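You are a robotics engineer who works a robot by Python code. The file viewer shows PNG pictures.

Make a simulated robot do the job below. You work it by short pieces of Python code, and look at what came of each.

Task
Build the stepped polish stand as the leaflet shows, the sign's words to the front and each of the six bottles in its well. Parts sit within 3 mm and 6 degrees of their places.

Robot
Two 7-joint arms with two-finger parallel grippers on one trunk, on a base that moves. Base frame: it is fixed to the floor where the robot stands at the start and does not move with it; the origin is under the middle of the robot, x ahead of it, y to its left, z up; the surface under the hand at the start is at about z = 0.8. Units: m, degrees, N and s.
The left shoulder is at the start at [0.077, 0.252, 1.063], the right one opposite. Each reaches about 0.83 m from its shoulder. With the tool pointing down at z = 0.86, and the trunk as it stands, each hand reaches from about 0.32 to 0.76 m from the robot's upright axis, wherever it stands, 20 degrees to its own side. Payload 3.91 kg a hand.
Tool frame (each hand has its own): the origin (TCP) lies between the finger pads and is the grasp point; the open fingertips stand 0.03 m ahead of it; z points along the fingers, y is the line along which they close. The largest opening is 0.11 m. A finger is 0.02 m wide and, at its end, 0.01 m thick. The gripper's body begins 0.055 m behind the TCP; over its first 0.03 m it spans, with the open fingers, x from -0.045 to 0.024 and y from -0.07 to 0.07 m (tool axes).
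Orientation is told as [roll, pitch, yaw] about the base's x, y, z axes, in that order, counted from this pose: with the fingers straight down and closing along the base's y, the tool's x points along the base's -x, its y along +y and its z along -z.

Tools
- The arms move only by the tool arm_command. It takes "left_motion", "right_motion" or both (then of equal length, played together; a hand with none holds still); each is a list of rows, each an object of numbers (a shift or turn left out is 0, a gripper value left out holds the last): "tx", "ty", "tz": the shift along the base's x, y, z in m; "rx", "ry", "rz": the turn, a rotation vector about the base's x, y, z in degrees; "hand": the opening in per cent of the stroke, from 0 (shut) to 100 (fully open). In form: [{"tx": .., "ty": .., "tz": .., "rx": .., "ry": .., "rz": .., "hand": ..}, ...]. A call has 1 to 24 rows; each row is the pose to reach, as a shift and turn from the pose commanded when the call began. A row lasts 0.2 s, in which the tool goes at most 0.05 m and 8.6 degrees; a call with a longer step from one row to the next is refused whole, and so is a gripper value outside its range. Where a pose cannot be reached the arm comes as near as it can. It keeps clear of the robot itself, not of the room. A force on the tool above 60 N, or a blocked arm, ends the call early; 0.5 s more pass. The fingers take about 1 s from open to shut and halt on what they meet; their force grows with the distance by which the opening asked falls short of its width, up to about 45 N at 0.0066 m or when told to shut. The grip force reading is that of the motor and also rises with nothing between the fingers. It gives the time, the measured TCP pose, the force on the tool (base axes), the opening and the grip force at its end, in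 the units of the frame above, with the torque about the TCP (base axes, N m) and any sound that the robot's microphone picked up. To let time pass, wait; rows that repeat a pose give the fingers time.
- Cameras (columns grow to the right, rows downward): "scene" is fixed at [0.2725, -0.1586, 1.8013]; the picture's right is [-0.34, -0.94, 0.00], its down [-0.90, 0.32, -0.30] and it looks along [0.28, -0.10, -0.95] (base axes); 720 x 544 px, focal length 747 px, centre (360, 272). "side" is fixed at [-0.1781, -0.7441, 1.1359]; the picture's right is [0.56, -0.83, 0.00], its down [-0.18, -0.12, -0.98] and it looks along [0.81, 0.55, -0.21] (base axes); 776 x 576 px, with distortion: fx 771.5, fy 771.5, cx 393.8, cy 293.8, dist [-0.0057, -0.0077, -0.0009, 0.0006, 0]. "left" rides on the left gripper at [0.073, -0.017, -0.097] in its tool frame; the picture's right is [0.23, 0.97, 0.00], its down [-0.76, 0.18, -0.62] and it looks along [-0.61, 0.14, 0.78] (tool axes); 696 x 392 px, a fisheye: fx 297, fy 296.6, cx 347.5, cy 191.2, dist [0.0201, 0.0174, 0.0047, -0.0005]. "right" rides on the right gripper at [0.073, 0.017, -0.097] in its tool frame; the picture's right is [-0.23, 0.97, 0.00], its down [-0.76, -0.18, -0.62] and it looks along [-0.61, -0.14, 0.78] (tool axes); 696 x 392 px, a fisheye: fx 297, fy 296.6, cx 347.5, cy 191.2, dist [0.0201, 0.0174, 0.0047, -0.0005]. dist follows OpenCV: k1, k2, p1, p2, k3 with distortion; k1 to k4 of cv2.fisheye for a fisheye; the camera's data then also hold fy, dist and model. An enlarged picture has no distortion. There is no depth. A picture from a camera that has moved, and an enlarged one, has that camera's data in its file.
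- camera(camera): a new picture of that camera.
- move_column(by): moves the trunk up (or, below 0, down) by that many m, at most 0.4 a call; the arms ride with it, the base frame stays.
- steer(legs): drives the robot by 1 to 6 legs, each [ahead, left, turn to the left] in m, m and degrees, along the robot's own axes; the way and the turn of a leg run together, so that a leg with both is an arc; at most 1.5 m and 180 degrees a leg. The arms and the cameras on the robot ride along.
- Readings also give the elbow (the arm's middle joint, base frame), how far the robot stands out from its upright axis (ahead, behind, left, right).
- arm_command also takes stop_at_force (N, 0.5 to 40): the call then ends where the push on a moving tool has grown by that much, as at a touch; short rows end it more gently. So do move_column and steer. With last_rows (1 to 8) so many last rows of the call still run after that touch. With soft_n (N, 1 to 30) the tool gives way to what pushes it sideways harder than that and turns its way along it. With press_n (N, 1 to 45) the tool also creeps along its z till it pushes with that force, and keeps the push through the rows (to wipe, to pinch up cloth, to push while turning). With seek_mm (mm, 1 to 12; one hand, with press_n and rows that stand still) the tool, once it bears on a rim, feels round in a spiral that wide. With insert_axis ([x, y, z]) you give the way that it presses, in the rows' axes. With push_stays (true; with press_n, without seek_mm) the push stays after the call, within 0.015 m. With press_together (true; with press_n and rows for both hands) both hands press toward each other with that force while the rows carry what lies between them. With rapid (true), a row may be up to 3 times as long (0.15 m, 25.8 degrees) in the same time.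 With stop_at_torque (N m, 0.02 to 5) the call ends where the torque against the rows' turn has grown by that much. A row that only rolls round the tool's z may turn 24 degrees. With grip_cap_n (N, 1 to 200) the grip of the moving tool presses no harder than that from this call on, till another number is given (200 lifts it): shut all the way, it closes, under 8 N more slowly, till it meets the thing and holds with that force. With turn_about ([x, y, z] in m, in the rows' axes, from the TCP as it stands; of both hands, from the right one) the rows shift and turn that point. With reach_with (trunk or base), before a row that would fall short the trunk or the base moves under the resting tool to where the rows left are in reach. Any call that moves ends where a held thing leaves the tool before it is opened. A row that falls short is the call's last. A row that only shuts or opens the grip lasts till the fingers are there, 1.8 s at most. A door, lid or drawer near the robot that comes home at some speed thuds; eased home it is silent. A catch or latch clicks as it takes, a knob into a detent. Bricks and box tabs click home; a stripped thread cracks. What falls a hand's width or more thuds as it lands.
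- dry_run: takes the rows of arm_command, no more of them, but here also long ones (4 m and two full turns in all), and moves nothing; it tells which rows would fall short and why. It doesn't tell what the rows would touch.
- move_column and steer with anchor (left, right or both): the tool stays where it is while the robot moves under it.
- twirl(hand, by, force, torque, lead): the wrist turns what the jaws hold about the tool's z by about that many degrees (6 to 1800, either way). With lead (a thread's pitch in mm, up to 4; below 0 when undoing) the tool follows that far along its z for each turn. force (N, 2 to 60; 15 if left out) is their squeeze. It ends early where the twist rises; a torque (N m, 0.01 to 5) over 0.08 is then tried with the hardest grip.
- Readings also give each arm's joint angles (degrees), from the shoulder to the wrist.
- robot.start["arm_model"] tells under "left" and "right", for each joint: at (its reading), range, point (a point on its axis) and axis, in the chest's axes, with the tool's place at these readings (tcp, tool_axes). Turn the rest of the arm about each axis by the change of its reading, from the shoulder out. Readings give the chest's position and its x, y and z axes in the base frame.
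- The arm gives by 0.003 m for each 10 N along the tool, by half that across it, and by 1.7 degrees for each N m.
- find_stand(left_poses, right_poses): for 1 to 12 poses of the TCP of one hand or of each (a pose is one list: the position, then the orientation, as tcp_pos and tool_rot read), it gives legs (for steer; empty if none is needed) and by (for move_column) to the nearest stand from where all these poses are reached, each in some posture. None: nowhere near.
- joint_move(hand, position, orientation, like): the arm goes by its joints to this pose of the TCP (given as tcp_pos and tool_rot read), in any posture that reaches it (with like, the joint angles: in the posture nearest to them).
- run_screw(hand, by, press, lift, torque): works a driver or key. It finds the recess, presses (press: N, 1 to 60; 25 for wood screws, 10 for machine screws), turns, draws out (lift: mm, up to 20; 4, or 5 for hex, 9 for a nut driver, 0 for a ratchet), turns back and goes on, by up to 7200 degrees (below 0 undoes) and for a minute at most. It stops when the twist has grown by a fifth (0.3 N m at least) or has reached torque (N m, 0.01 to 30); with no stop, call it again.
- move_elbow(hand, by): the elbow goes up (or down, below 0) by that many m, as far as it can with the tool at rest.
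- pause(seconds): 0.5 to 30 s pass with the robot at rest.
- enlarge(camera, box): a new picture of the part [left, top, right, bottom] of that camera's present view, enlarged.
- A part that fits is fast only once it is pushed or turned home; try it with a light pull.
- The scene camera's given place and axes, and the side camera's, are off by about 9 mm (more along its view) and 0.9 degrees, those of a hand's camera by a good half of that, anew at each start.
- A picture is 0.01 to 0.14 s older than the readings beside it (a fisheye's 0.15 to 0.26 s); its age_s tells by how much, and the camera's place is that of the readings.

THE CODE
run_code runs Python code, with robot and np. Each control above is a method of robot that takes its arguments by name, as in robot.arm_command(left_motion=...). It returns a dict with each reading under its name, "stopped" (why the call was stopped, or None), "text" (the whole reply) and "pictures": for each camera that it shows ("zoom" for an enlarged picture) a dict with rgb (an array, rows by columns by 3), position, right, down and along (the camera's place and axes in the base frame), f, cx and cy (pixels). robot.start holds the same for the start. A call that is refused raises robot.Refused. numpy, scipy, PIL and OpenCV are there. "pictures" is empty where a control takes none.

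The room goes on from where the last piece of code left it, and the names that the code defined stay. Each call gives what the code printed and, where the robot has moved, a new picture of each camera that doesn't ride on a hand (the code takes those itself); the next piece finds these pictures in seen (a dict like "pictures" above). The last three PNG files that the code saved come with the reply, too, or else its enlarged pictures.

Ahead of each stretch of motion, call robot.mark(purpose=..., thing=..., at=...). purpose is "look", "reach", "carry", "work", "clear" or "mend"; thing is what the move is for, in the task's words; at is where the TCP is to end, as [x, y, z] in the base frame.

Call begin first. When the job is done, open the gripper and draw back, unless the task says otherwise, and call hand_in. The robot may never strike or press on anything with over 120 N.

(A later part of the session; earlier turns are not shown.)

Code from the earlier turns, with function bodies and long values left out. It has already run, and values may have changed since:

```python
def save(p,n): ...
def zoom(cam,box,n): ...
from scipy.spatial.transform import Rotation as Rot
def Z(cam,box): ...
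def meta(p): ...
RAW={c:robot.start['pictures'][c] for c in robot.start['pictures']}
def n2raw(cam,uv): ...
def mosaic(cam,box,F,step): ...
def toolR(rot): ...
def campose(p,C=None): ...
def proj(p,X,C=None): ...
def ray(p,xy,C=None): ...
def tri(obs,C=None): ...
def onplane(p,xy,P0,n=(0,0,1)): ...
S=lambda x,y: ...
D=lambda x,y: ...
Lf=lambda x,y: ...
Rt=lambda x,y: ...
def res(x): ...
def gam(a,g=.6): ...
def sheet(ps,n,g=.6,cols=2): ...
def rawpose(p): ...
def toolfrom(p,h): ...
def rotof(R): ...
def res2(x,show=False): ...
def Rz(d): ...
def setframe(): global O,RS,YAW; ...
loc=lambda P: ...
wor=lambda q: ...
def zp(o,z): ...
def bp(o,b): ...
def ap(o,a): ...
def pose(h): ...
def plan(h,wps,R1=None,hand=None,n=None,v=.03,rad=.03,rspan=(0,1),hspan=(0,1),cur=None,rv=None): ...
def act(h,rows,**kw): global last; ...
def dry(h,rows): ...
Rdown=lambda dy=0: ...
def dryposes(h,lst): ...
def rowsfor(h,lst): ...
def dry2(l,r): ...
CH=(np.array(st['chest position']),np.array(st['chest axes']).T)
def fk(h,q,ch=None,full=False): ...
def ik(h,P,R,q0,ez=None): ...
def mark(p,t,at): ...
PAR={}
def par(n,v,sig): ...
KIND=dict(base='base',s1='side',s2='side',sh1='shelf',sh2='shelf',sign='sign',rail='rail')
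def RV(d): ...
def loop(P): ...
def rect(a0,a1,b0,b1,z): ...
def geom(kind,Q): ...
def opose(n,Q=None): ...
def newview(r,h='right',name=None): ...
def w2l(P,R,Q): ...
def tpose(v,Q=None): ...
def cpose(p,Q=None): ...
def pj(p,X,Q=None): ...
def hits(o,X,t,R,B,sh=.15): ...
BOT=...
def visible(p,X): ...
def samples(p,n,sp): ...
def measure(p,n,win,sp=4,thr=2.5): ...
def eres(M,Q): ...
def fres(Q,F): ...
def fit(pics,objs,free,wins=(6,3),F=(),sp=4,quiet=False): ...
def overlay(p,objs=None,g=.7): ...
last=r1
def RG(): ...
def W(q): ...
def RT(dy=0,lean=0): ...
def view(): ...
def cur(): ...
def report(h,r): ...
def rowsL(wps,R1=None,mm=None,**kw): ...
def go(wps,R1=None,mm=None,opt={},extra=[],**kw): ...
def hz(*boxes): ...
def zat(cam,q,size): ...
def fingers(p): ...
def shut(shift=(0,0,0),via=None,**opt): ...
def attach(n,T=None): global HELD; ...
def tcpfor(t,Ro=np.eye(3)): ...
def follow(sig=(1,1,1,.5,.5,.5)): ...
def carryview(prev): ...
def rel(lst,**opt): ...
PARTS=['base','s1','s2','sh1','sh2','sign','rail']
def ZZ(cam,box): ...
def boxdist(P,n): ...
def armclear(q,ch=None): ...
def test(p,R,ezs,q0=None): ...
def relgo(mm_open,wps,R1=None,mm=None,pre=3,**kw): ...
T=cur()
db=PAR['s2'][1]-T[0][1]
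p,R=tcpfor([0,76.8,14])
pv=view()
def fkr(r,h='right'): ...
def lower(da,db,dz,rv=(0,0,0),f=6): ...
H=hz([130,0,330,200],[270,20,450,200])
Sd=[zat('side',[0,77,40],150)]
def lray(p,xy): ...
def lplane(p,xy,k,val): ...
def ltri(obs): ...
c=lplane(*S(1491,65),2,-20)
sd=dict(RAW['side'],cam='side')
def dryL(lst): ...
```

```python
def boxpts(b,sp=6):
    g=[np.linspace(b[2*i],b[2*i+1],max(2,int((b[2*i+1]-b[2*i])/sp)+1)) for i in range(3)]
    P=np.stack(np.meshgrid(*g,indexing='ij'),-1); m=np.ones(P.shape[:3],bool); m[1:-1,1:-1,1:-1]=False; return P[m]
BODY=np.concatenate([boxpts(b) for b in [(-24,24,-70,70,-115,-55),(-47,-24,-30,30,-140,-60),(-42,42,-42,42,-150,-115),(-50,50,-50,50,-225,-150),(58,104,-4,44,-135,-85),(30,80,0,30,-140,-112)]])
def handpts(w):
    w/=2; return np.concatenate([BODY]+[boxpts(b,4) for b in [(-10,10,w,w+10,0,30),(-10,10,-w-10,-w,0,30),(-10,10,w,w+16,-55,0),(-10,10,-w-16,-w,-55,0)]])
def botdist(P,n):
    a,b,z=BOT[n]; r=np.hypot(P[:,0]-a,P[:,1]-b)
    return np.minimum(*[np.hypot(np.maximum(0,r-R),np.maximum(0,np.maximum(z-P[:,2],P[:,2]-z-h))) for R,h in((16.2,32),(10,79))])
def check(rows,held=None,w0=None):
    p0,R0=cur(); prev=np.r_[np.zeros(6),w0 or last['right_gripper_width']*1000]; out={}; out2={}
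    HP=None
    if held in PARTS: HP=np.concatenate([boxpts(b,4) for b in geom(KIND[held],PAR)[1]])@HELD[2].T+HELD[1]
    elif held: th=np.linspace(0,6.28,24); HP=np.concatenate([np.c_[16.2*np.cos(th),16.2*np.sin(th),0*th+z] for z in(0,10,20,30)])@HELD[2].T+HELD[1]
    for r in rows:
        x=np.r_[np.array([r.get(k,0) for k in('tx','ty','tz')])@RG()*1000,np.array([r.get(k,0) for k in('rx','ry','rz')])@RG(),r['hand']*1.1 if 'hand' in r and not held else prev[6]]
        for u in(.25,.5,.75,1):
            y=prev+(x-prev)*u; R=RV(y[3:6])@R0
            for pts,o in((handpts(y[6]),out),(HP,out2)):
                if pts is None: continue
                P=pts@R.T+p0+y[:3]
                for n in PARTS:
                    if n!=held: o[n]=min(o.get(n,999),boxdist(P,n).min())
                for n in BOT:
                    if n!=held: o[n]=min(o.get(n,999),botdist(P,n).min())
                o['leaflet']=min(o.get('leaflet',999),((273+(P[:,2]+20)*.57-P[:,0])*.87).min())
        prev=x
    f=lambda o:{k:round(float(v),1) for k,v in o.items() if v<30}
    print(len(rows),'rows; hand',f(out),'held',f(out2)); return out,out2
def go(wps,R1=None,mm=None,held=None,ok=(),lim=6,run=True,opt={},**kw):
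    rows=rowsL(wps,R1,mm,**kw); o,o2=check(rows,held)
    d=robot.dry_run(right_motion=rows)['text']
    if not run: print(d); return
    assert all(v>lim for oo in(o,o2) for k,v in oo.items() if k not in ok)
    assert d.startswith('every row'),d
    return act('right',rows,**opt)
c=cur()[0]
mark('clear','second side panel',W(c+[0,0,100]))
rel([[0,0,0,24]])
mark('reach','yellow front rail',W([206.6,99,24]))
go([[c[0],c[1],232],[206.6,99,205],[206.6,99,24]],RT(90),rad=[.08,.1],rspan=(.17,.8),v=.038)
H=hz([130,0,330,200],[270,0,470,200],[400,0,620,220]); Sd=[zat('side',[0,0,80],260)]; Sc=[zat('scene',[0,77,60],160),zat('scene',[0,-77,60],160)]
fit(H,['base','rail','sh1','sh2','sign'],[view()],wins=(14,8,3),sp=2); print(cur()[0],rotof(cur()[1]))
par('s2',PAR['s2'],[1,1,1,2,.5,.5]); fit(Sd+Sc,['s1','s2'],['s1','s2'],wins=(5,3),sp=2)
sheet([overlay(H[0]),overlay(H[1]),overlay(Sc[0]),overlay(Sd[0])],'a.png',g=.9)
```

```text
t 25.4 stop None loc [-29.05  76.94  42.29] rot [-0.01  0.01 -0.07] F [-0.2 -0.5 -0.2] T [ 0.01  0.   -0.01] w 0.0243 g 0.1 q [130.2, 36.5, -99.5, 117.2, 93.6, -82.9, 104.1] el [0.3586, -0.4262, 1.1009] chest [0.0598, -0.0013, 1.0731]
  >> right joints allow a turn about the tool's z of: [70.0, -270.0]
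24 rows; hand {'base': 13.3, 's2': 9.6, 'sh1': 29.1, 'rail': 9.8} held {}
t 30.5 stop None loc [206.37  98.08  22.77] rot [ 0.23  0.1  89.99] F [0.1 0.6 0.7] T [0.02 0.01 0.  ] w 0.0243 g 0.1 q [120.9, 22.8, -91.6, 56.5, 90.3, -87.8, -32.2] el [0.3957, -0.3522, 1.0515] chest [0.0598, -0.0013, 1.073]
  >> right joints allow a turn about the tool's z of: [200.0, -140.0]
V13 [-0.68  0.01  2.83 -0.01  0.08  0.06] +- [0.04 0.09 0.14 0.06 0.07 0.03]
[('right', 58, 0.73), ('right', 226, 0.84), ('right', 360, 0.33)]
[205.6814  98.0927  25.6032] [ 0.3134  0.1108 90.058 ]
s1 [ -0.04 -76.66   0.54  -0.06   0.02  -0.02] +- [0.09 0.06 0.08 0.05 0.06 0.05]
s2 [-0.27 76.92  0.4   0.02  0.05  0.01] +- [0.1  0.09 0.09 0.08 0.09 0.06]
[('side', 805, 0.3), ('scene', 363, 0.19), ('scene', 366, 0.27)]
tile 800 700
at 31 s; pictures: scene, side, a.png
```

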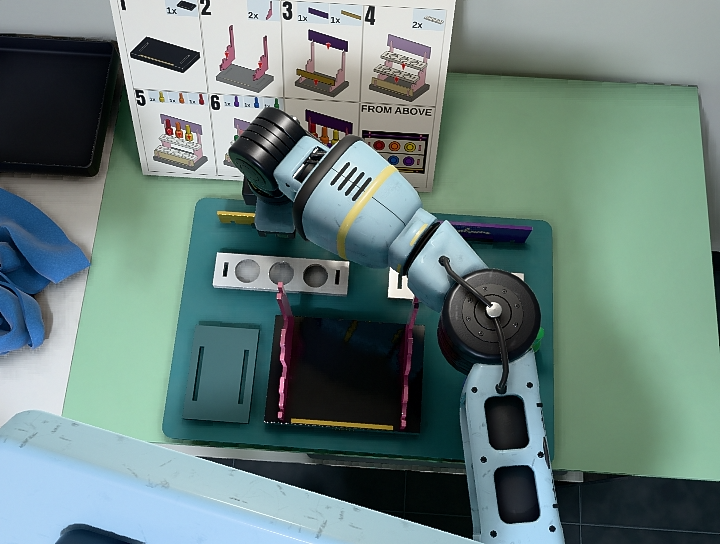

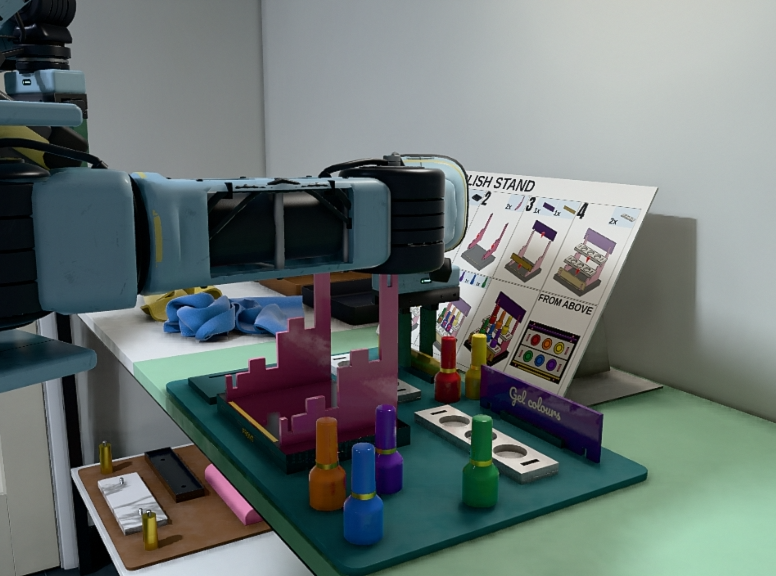

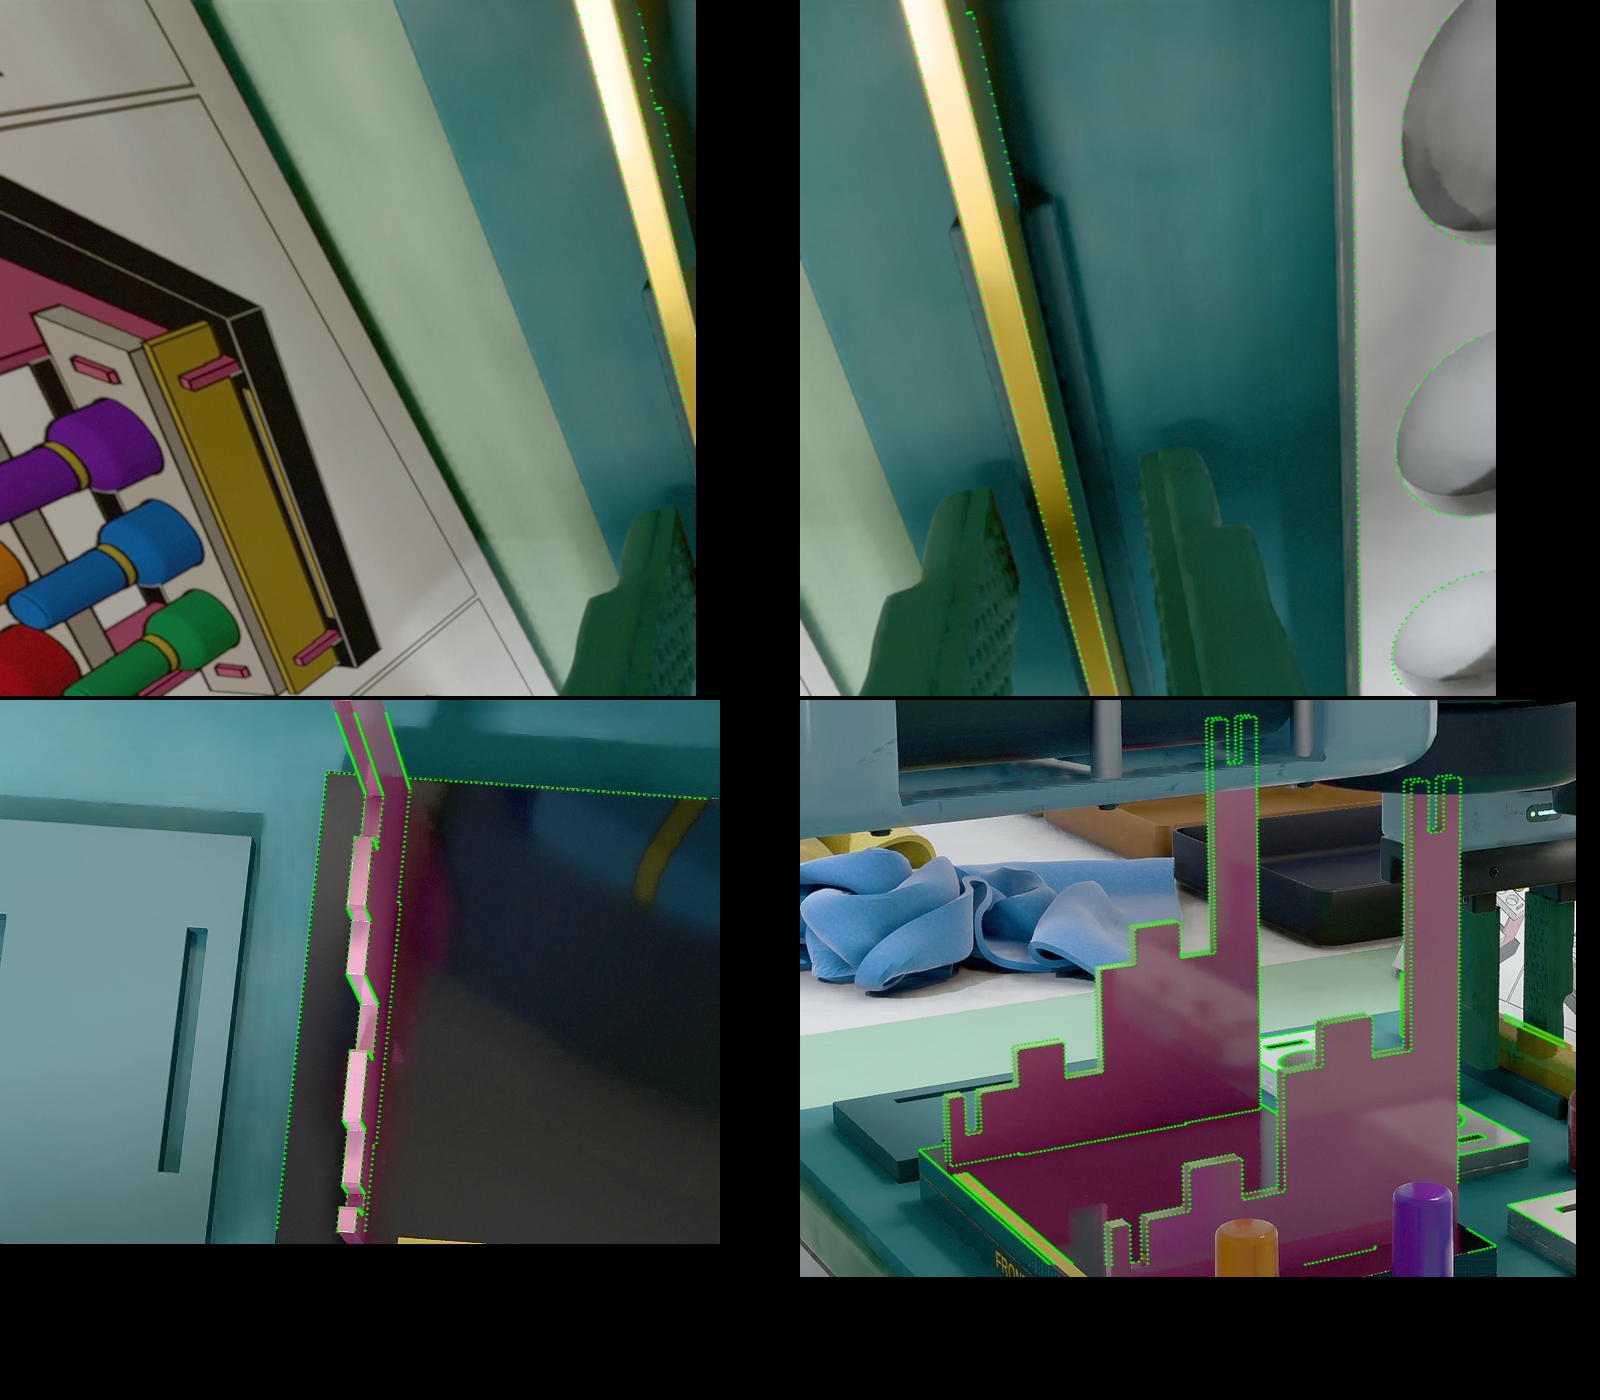

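```python
print(armclear(last['right_joint angles']))
pv=view(); T=cur(); da=PAR['rail'][0]-T[0][0]
shut([da-.2,0,0],via=12); carryview(pv)
attach('rail',(T[0]+[da,0,0],RV([.31,0,0])@RT(90)))
assert 0.001<last['right_gripper_width']<0.007
p,R=tcpfor([-56.6,0.1,33.5]); c=cur()[0]; print(p,c)
mark('carry','yellow front rail',W(p-[0,0,31.5]))
pv=view(); go([[c[0],c[1],90],[c[0]-25,c[1]-8,250],[p[0],p[1],250],p],R,held='rail',ok=('s1','s2'),rad=[.03,.08,.1],v=.04,run=False)
```

```text
{'s1': 14, 's2': 51, 'sign': 147}
t 31.5 stop None loc [207.35  98.97  22.8 ] rot [ 0.13  0.16 90.  ] F [-0.6 -0.4  0.3] T [ 0.01  0.03 -0.01] w 0.0035 g 45.3 q [120.9, 22.5, -91.6, 56.0, 90.2, -87.8, -32.4] el [0.3959, -0.3504, 1.0573] chest [0.0598, -0.0013, 1.073]
  >> right joints allow a turn about the tool's z of: [200.0, -140.0]
[-56.5821  -0.801   79.6543] [206.6632  98.9824  25.6266]
19 rows; hand {} held {'s1': 5.6, 's2': 5.8, 'red': 7.3, 'yellow': 10.7}
every row is in reach
at 32 s; pictures: scene, side
```

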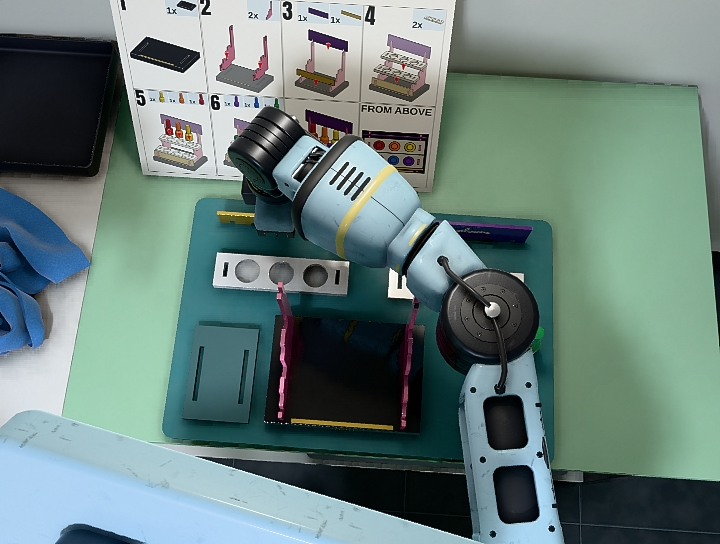

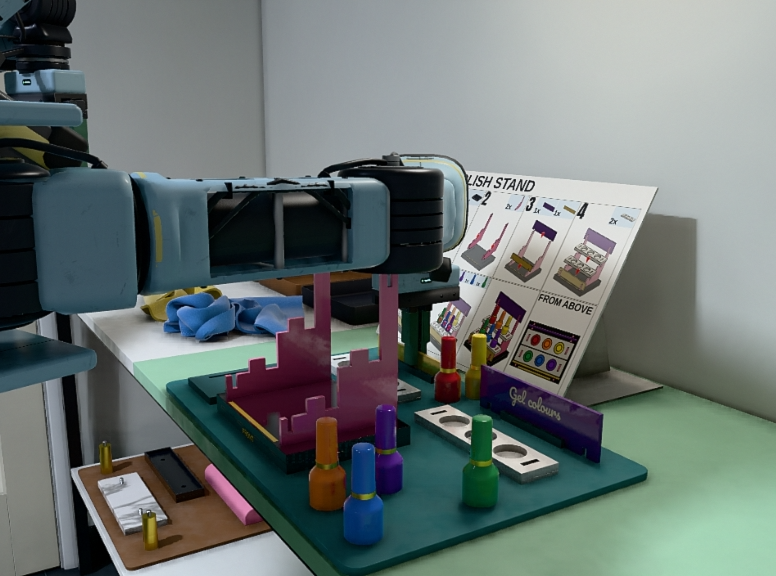

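```python
go([[c[0],c[1],120],[c[0]-20,c[1]-6,245],[p[0],p[1],245],p],R,held='rail',ok=('s1','s2'),rad=[.02,.08,.095],v=.034); carryview(pv)
follow()
H=hz([130,0,330,200],[270,0,470,200],[230,0,370,140]); Sd=[zat('side',[-56,-77,40],129),zat('side',[-56,77,40],129)]; Sc=[zat('scene',[-56,77,40],120),zat('scene',[-56,-77,40],120)]
fit(H,['base','s1','s2'],[view()],wins=(16,8,3),sp=2); follow(); print(PAR['rail']); fit(H+Sd+Sc,['rail'],['rail'],wins=(8,4,3),sp=2); print(cur()[0],rotof(cur()[1]))
sheet([overlay(H[2]),overlay(Sd[0]),overlay(Sc[0]),overlay(Sc[1])],'a.png',g=.9)
```

```text
22 rows; hand {} held {'s1': 5.6, 's2': 5.8, 'red': 7.3, 'yellow': 10.7}
t 36.2 stop None loc [-55.98  -2.02  78.54] rot [-0.07 -0.53 90.05] F [ 0.2  0.8 -0.9] T [-0.01  0.02  0.01] w 0.0035 g 45.0 q [131.7, 51.1, -93.4, 132.1, 96.9, -88.5, 14.8] el [0.3069, -0.491, 1.1003] chest [0.0598, -0.0013, 1.0728]
  >> right joints allow a turn about the tool's z of: [160.0, -180.0]
V15 [ 0.22  0.3   2.1  -0.04 -0.11 -0.1 ] +- [0.1  0.04 0.22 0.03 0.07 0.03]
[('right', 312, 0.71), ('right', 159, 0.38), ('right', 192, 0.49)]
[-55.6128  -0.6867  34.4965   0.1668  -0.2058  -0.0609]
rail [-55.68  -0.51  34.55   0.63   0.29   0.12] +- [0.04 0.07 0.04 0.04 0.07 0.02]
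[('right', 58, 0.5), ('right', 97, 0.35), ('right', 97, 0.43), ('side', 225, 0.3), ('side', 237, 0.28), ('scene', 62, 0.56), ('scene', 27, 1.24)]
[-55.7608  -1.7219  80.6472] [-0.1836 -0.4853 89.9477]
tile 800 700
at 36 s; pictures: scene, side, a.png
```

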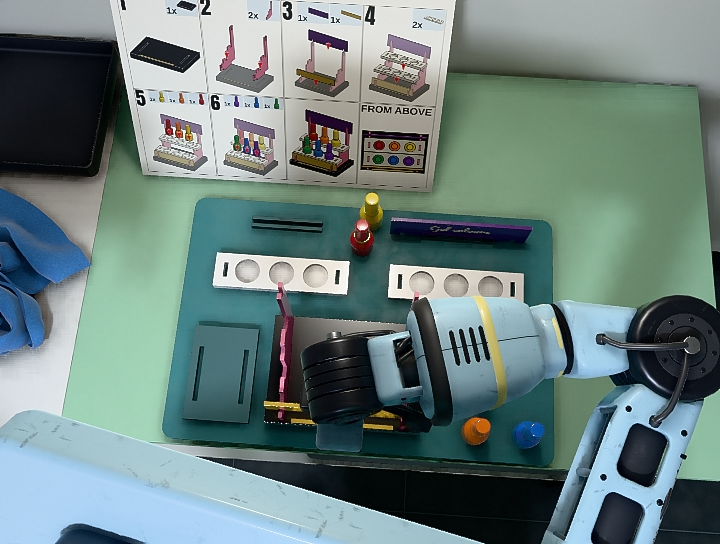

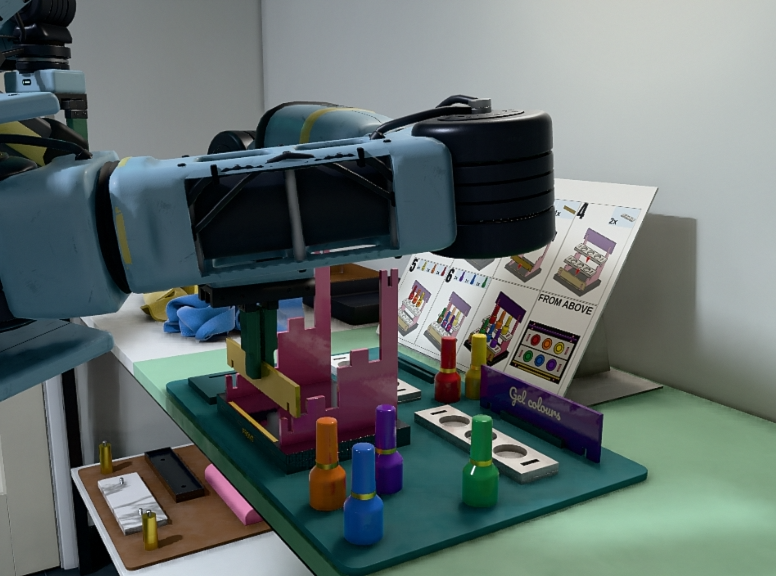

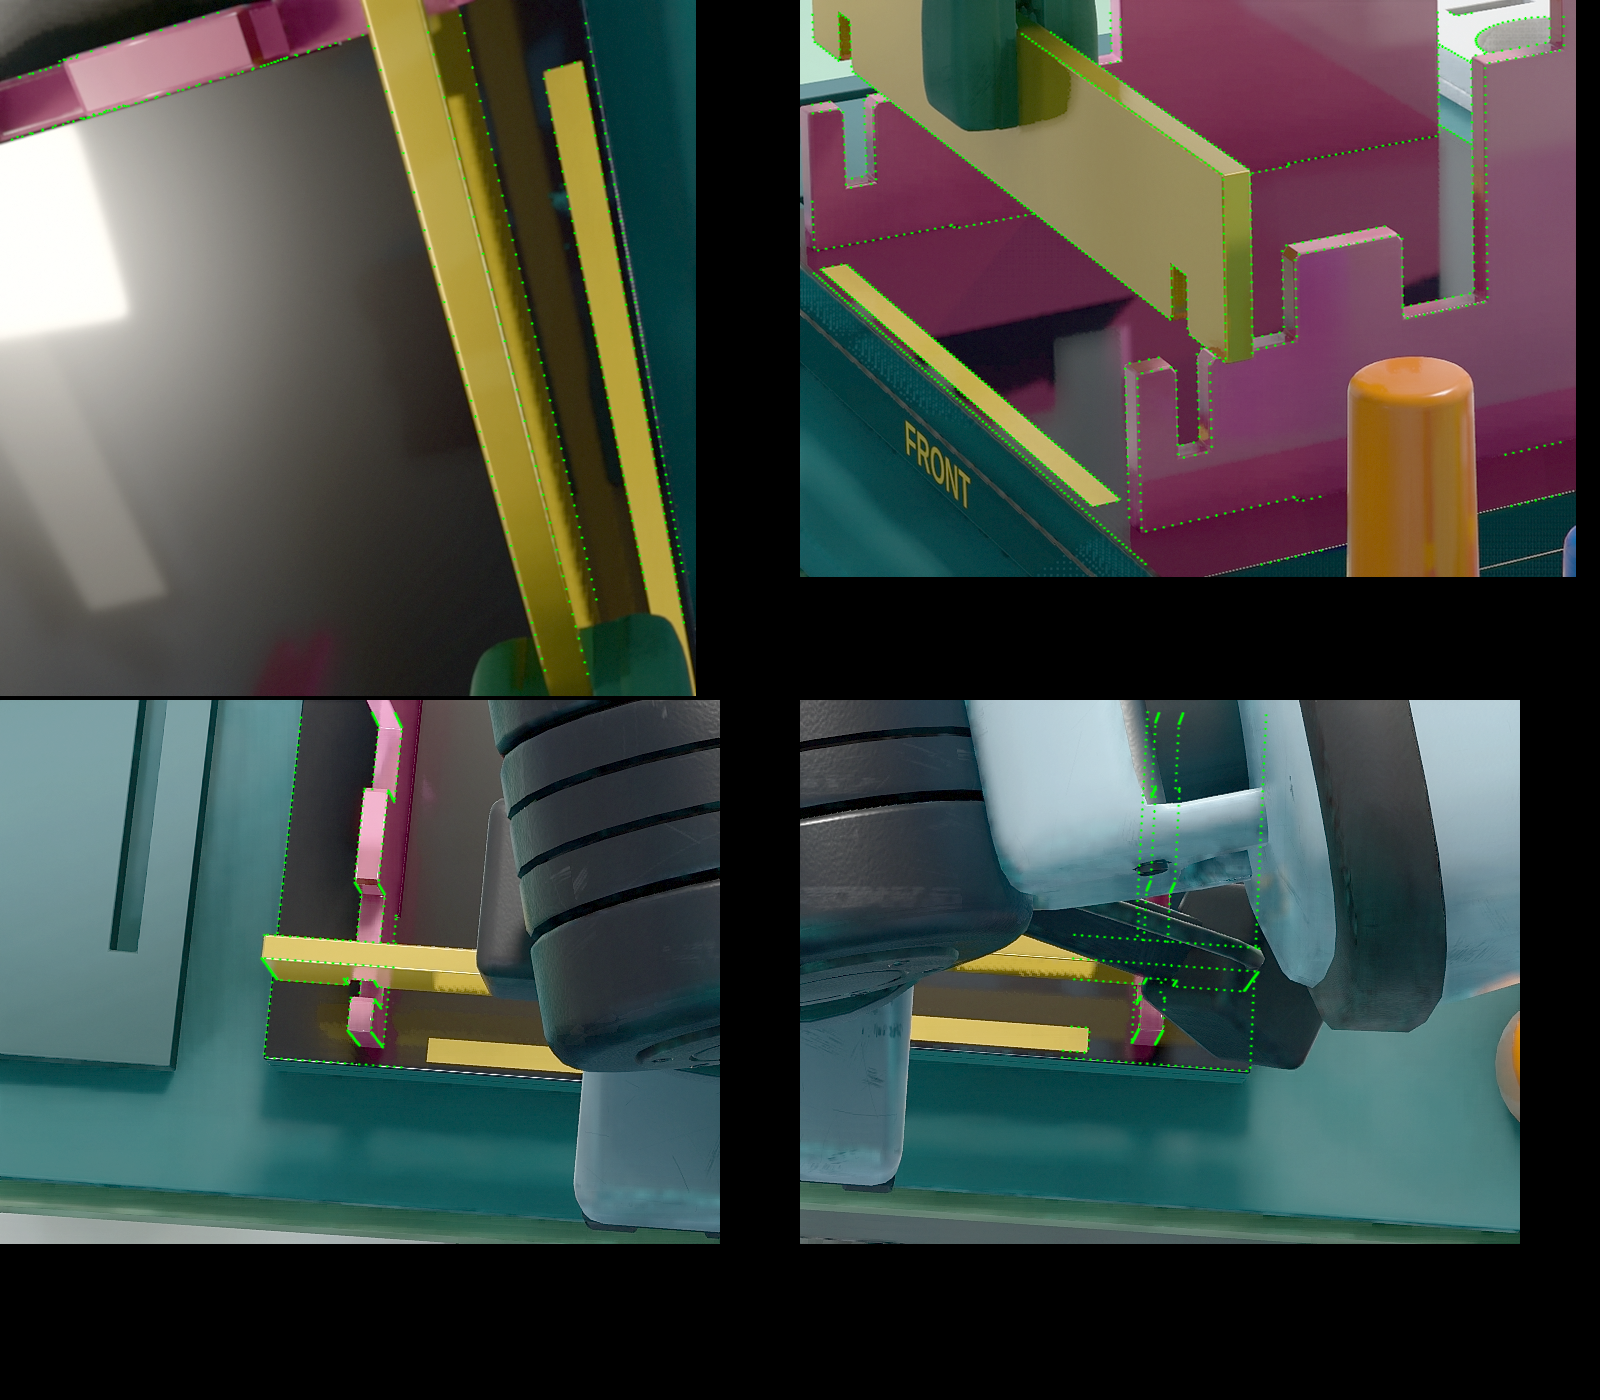

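```python
def delta(n,t,Ro=np.eye(3)):
    attach(n); p,R=tcpfor(t,Ro); c,Rc=cur(); return p-c,Rot.from_matrix(R@Rc.T).as_rotvec(degrees=True)
d,rv=delta('rail',[-56.62,0.05,1.9],RV([0.05,.3,0.06])); print(d,rv)
lower(d[0],d[1]-.1,-d[2],rv,f=5)
follow()
H=hz([130,0,330,200],[270,0,470,200]); Sd=[zat('side',[-56,-77,20],129),zat('side',[-56,77,20],129)]; Sc=[zat('scene',[-56,77,20],120)]
fit(H,['base','s1','s2'],[view()],wins=(16,8,3),sp=2); follow(); print(PAR['rail']); fit(H+Sd+Sc,['rail'],['rail'],wins=(8,4,3),sp=2); print(cur()[0],rotof(cur()[1]))
sheet([overlay(Sd[0]),overlay(Sc[0])],'a.png',g=.9)
```

```text
[ -0.9315   1.0303 -32.6447] [-0.5821  0.014  -0.0581]
t 39.1 stop None loc [-56.78  -0.53  45.78] rot [-0.1   0.17 90.06] F [-0.4 -0.1  2.6] T [-0.09  0.04 -0.01] w 0.0035 g 45.0 q [127.8, 50.3, -95.8, 132.2, 91.6, -86.7, 15.7] el [0.3105, -0.4895, 1.0835] chest [0.0597, -0.0012, 1.0728]
  >> right joints allow a turn about the tool's z of: [150.0, -180.0]
V16 [ 0.08  0.13  0.95  0.01 -0.07 -0.13] +- [0.07 0.04 0.19 0.05 0.07 0.04]
[('right', 254, 0.66), ('right', 115, 0.56)]
[-56.6236   0.2984   0.6275  -0.0144   0.292    0.1013]
rail [-56.71   0.02   2.27  -0.08   0.11   0.09] +- [0.07 0.12 0.06 0.05 0.13 0.03]
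[('right', 47, 0.66), ('right', 94, 0.58), ('side', 188, 0.26), ('side', 172, 0.39), ('scene', 49, 0.27)]
[-56.7018  -0.3916  46.7307] [-0.1785  0.1611 89.931 ]
tile 800 600
at 39 s; pictures: scene, side, a.png
```

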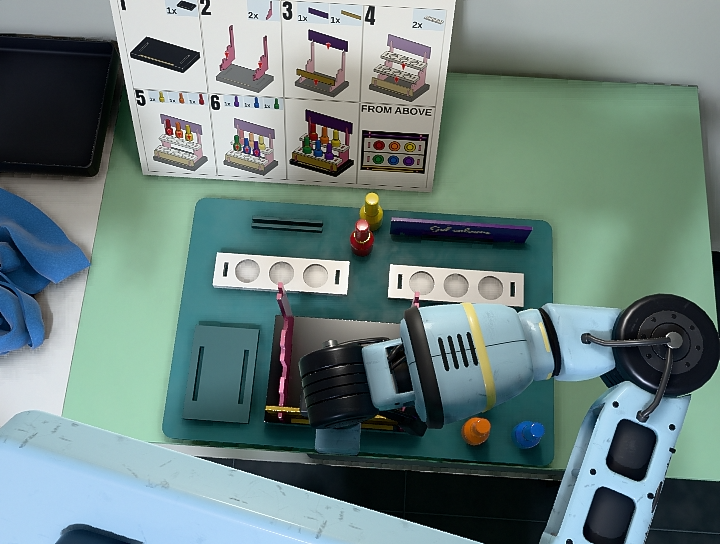

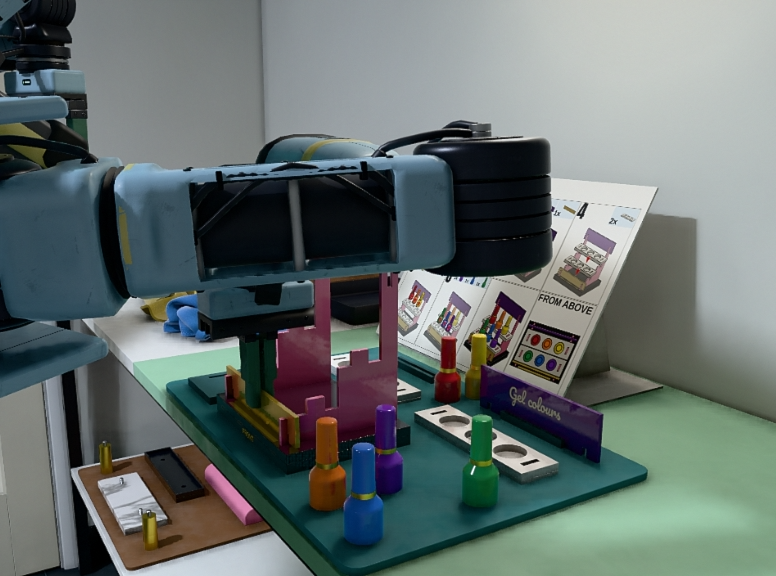

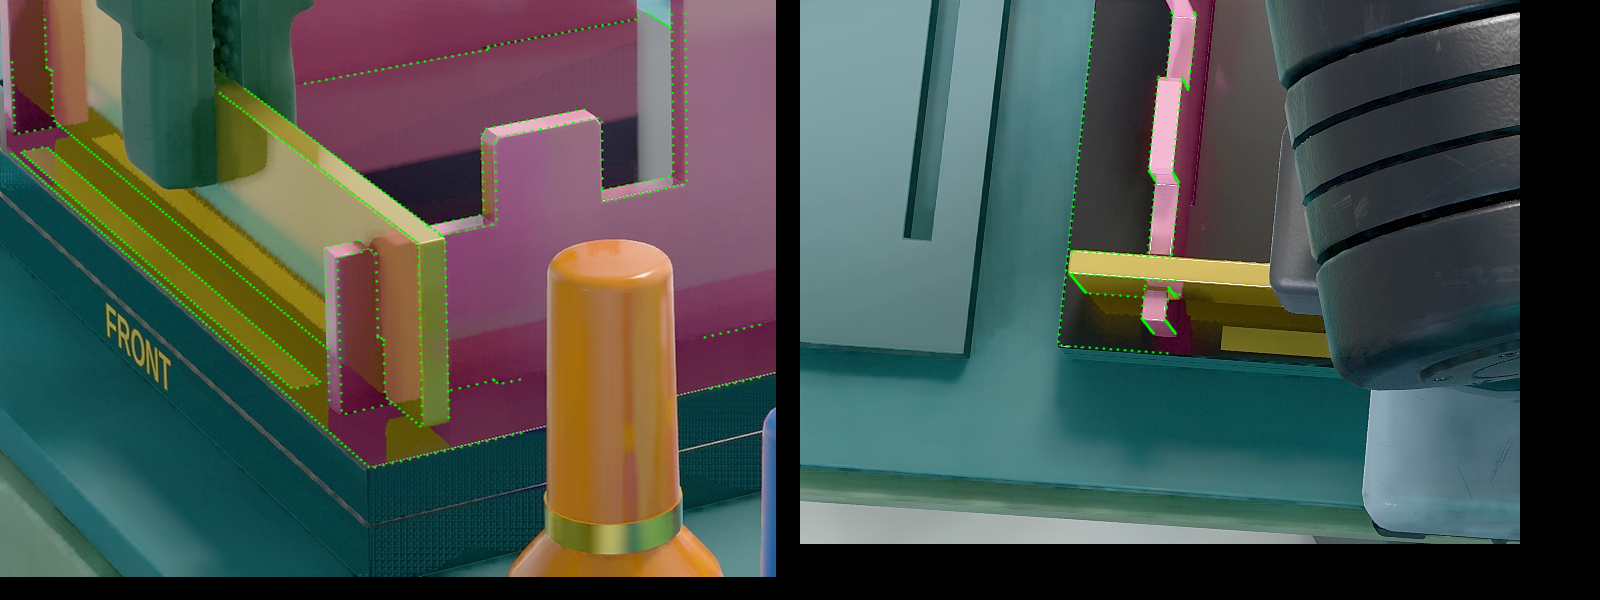

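```python
c=cur()[0]; pv=view()
mark('clear','yellow front rail',W(c+[0,0,100]))
rel([[0,0,0,24]])
mark('reach','sign',W([206.6,-140.4,30]))
go([[c[0],c[1],170],[100,-25,165],[206.8,-140.4,135],[206.8,-140.4,30]],RT(90),rad=[.08,.06,.055],v=.036); carryview(pv)
H=hz([270,0,470,200],[400,0,620,220],[450,80,650,280]); Sd=[zat('side',[0,0,80],260)]; Sc=[zat('scene',[0,77,60],200),zat('scene',[0,-77,60],200)]
fit(H,['base','sh1','sh2','sign'],[view()],wins=(16,8,3),sp=2); print(cur()[0],rotof(cur()[1]))
for n in('s1','s2','rail'): par(n,PAR[n],[1,1,1,2,1,.5])
fit(Sd+Sc,['s1','s2','rail'],['s1','s2','rail'],wins=(6,3),sp=2)
sheet([overlay(H[0]),overlay(Sc[1])],'a.png',g=.9)
```

```text
t 39.7 stop None loc [-56.66  -0.48  44.76] rot [-0.13  0.15 89.96] F [-0.4 -0.6 -1. ] T [ 0.03 -0.01 -0.02] w 0.0237 g 0.2 q [127.7, 50.3, -95.9, 132.2, 91.4, -86.6, 15.8] el [0.3132, -0.4879, 1.0858] chest [0.0598, -0.0013, 1.0728]
  >> right joints allow a turn about the tool's z of: [150.0, -180.0]
18 rows; hand {'base': 16.8, 's1': 25.5, 'sign': 9.4, 'rail': 9.3} held {}
t 43.8 stop None loc [ 205.53 -140.64   26.67] rot [ 0.2   0.13 90.04] F [-0.3 -0.1 -0.2] T [0.   0.   0.02] w 0.0237 g 0.0 q [123.1, 58.6, -94.3, 82.2, 91.0, -86.8, -42.4] el [0.2748, -0.5214, 1.0658] chest [0.0601, -0.0019, 1.0746]
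  >> right joints allow a turn about the tool's z of: [210.0, -130.0]
V18 [-0.11  1.07  3.09  0.05  0.11  0.09] +- [0.03 0.09 0.14 0.06 0.06 0.03]
[('right', 217, 0.58), ('right', 363, 0.34), ('right', 228, 0.36)]
[ 205.4191 -139.5667   29.7573] [ 0.3079  0.0835 90.1241]
s1 [ -0.31 -76.64   0.47  -0.04   0.09   0.  ] +- [0.11 0.07 0.08 0.05 0.07 0.06]
s2 [-0.6  76.83  0.33 -0.09  0.17  0.02] +- [0.12 0.09 0.1  0.07 0.11 0.07]
rail [-56.82  -0.06   2.31  -0.01   0.31   0.08] +- [0.07 0.15 0.1  0.1  0.14 0.05]
[('side', 879, 0.3), ('scene', 673, 0.2), ('scene', 661, 0.18)]
tile 800 700
at 44 s; pictures: scene, side, a.png
```

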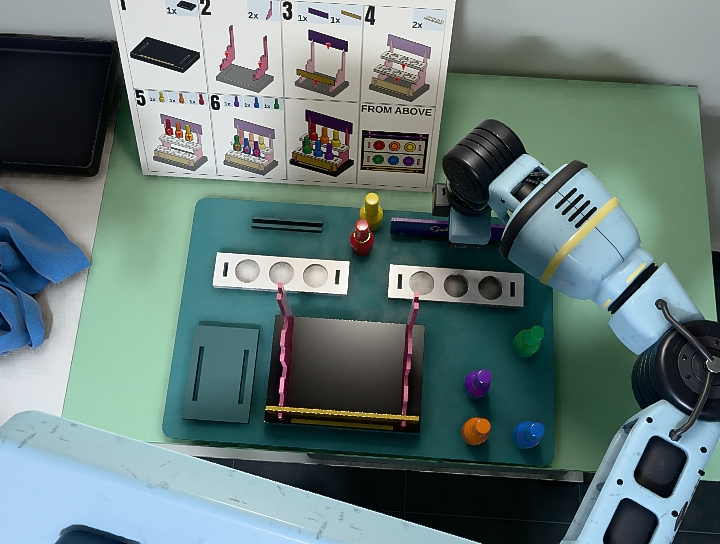

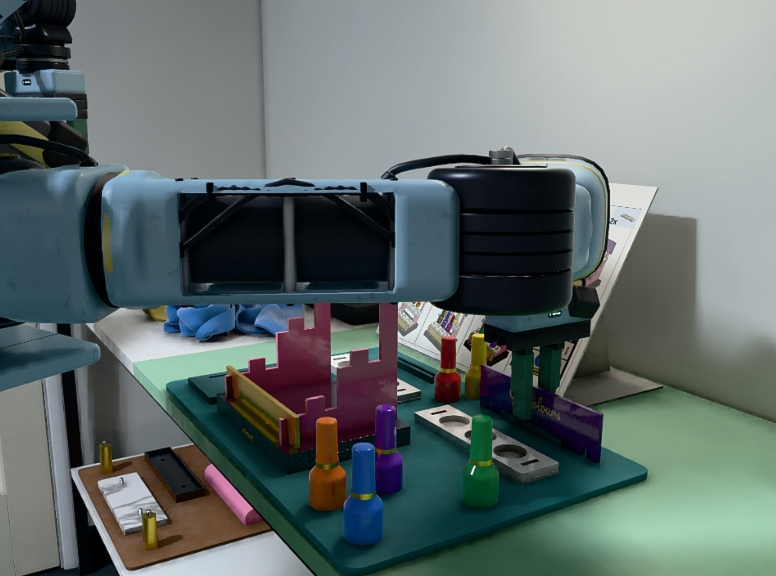

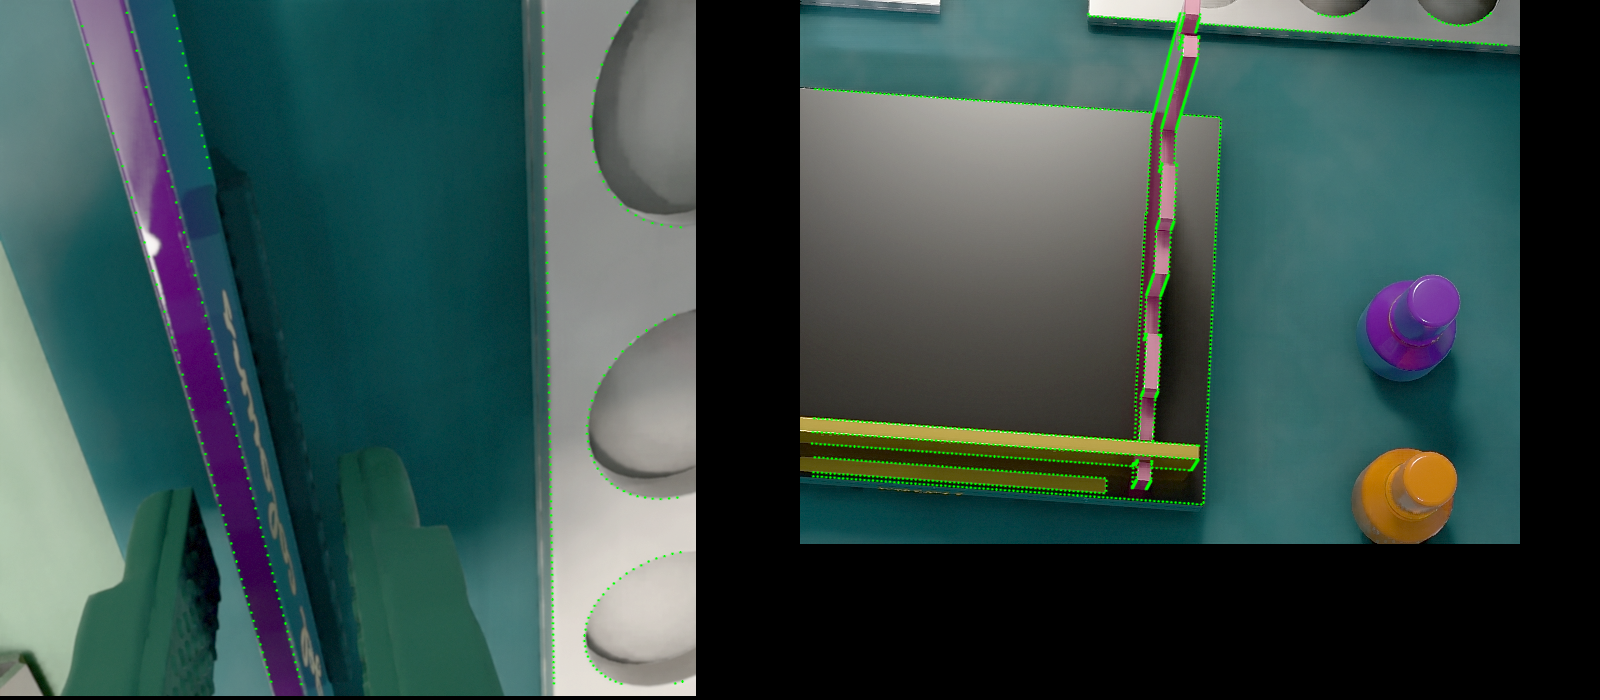

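```python
Sf=zat('side',[206,-140,10],129); Hs=H; Vs=view(); ff=fingers(Sf)
pv=view(); T=cur(); da=PAR['sign'][0]-T[0][0]
shut([da-.25,0,0],via=12); carryview(pv)
attach('sign',(T[0]+[da,0,0],RV([.3,0,0])@RT(90)))
assert 0.001<last['right_gripper_width']<0.007
p,R=tcpfor([57.1,0.1,172.5]); c=cur()[0]; print(p,c)
mark('carry','sign',W(p-[0,0,36]))
pv=view(); go([[c[0],c[1],130],[c[0]-15,c[1]+5,248],[p[0],p[1],248],p],R,held='sign',ok=('s1','s2'),rad=[.02,.06,.022],v=.03); carryview(pv)
follow()
H=hz([130,0,330,200],[270,0,470,200],[400,0,620,220]); Sd=[zat('side',[57,-77,175],129),zat('side',[57,77,175],129)]; Sc=[zat('scene',[57,77,175],120)]
fit(H,['base','s1','s2','sh1','sh2','rail'],[view()],wins=(16,8,3),sp=2); follow(); print(PAR['sign']); fit(H+Sd+Sc,['sign'],['sign'],wins=(8,4,3),sp=2); print(cur()[0],rotof(cur()[1]))
sheet([overlay(H[1]),overlay(Sd[0]),overlay(Sc[0]),ff],'a.png',g=.9)
```

```text
t 44.7 stop None loc [ 206.9  -140.47   26.72] rot [ 0.17  0.14 90.04] F [-0.  -0.7 -0.3] T [0.01 0.05 0.  ] w 0.0043 g 45.3 q [123.1, 58.4, -94.3, 81.8, 91.0, -86.8, -42.6] el [0.2748, -0.5214, 1.0658] chest [0.0602, -0.0019, 1.0746]
  >> right joints allow a turn about the tool's z of: [210.0, -130.0]
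[ 57.15     0.9518 222.8036] [ 206.789  -139.3954   29.815 ]
17 rows; hand {} held {'s1': 8.1, 's2': 8.3, 'red': 26.6, 'yellow': 15.2}
t 48.5 stop None loc [ 56.17  -0.29 221.95] rot [-0.02 -0.5  89.96] F [ 0.1 -0.6 -0.7] T [-0.05 -0.02  0.  ] w 0.0043 g 44.7 q [144.8, 46.8, -88.9, 102.3, 109.3, -103.1, -7.9] el [0.3046, -0.474, 1.1596] chest [0.0593, 0.0002, 1.0743]
  >> right joints allow a turn about the tool's z of: [180.0, -160.0]
V20 [0.01 0.15 1.46 0.03 0.02 0.06] +- [0.19 0.1  0.09 0.03 0.04 0.02]
[('right', 429, 0.3), ('right', 713, 0.39), ('right', 677, 0.5)]
[ 56.1827  -0.8011 173.1      0.2277  -0.0518   0.0353]
sign [ 55.97  -0.11 171.3    0.32   0.15   0.17] +- [0.05 0.07 0.06 0.07 0.07 0.03]
[('right', 57, 0.55), ('right', 97, 0.67), ('right', 1, 0.0), ('side', 92, 0.43), ('side', 126, 0.59), ('scene', 99, 0.41)]
[ 56.1877  -0.1492 223.406 ] [ 0.005  -0.5236 90.0292]
tile 800 700
at 49 s; pictures: scene, side, a.png
```

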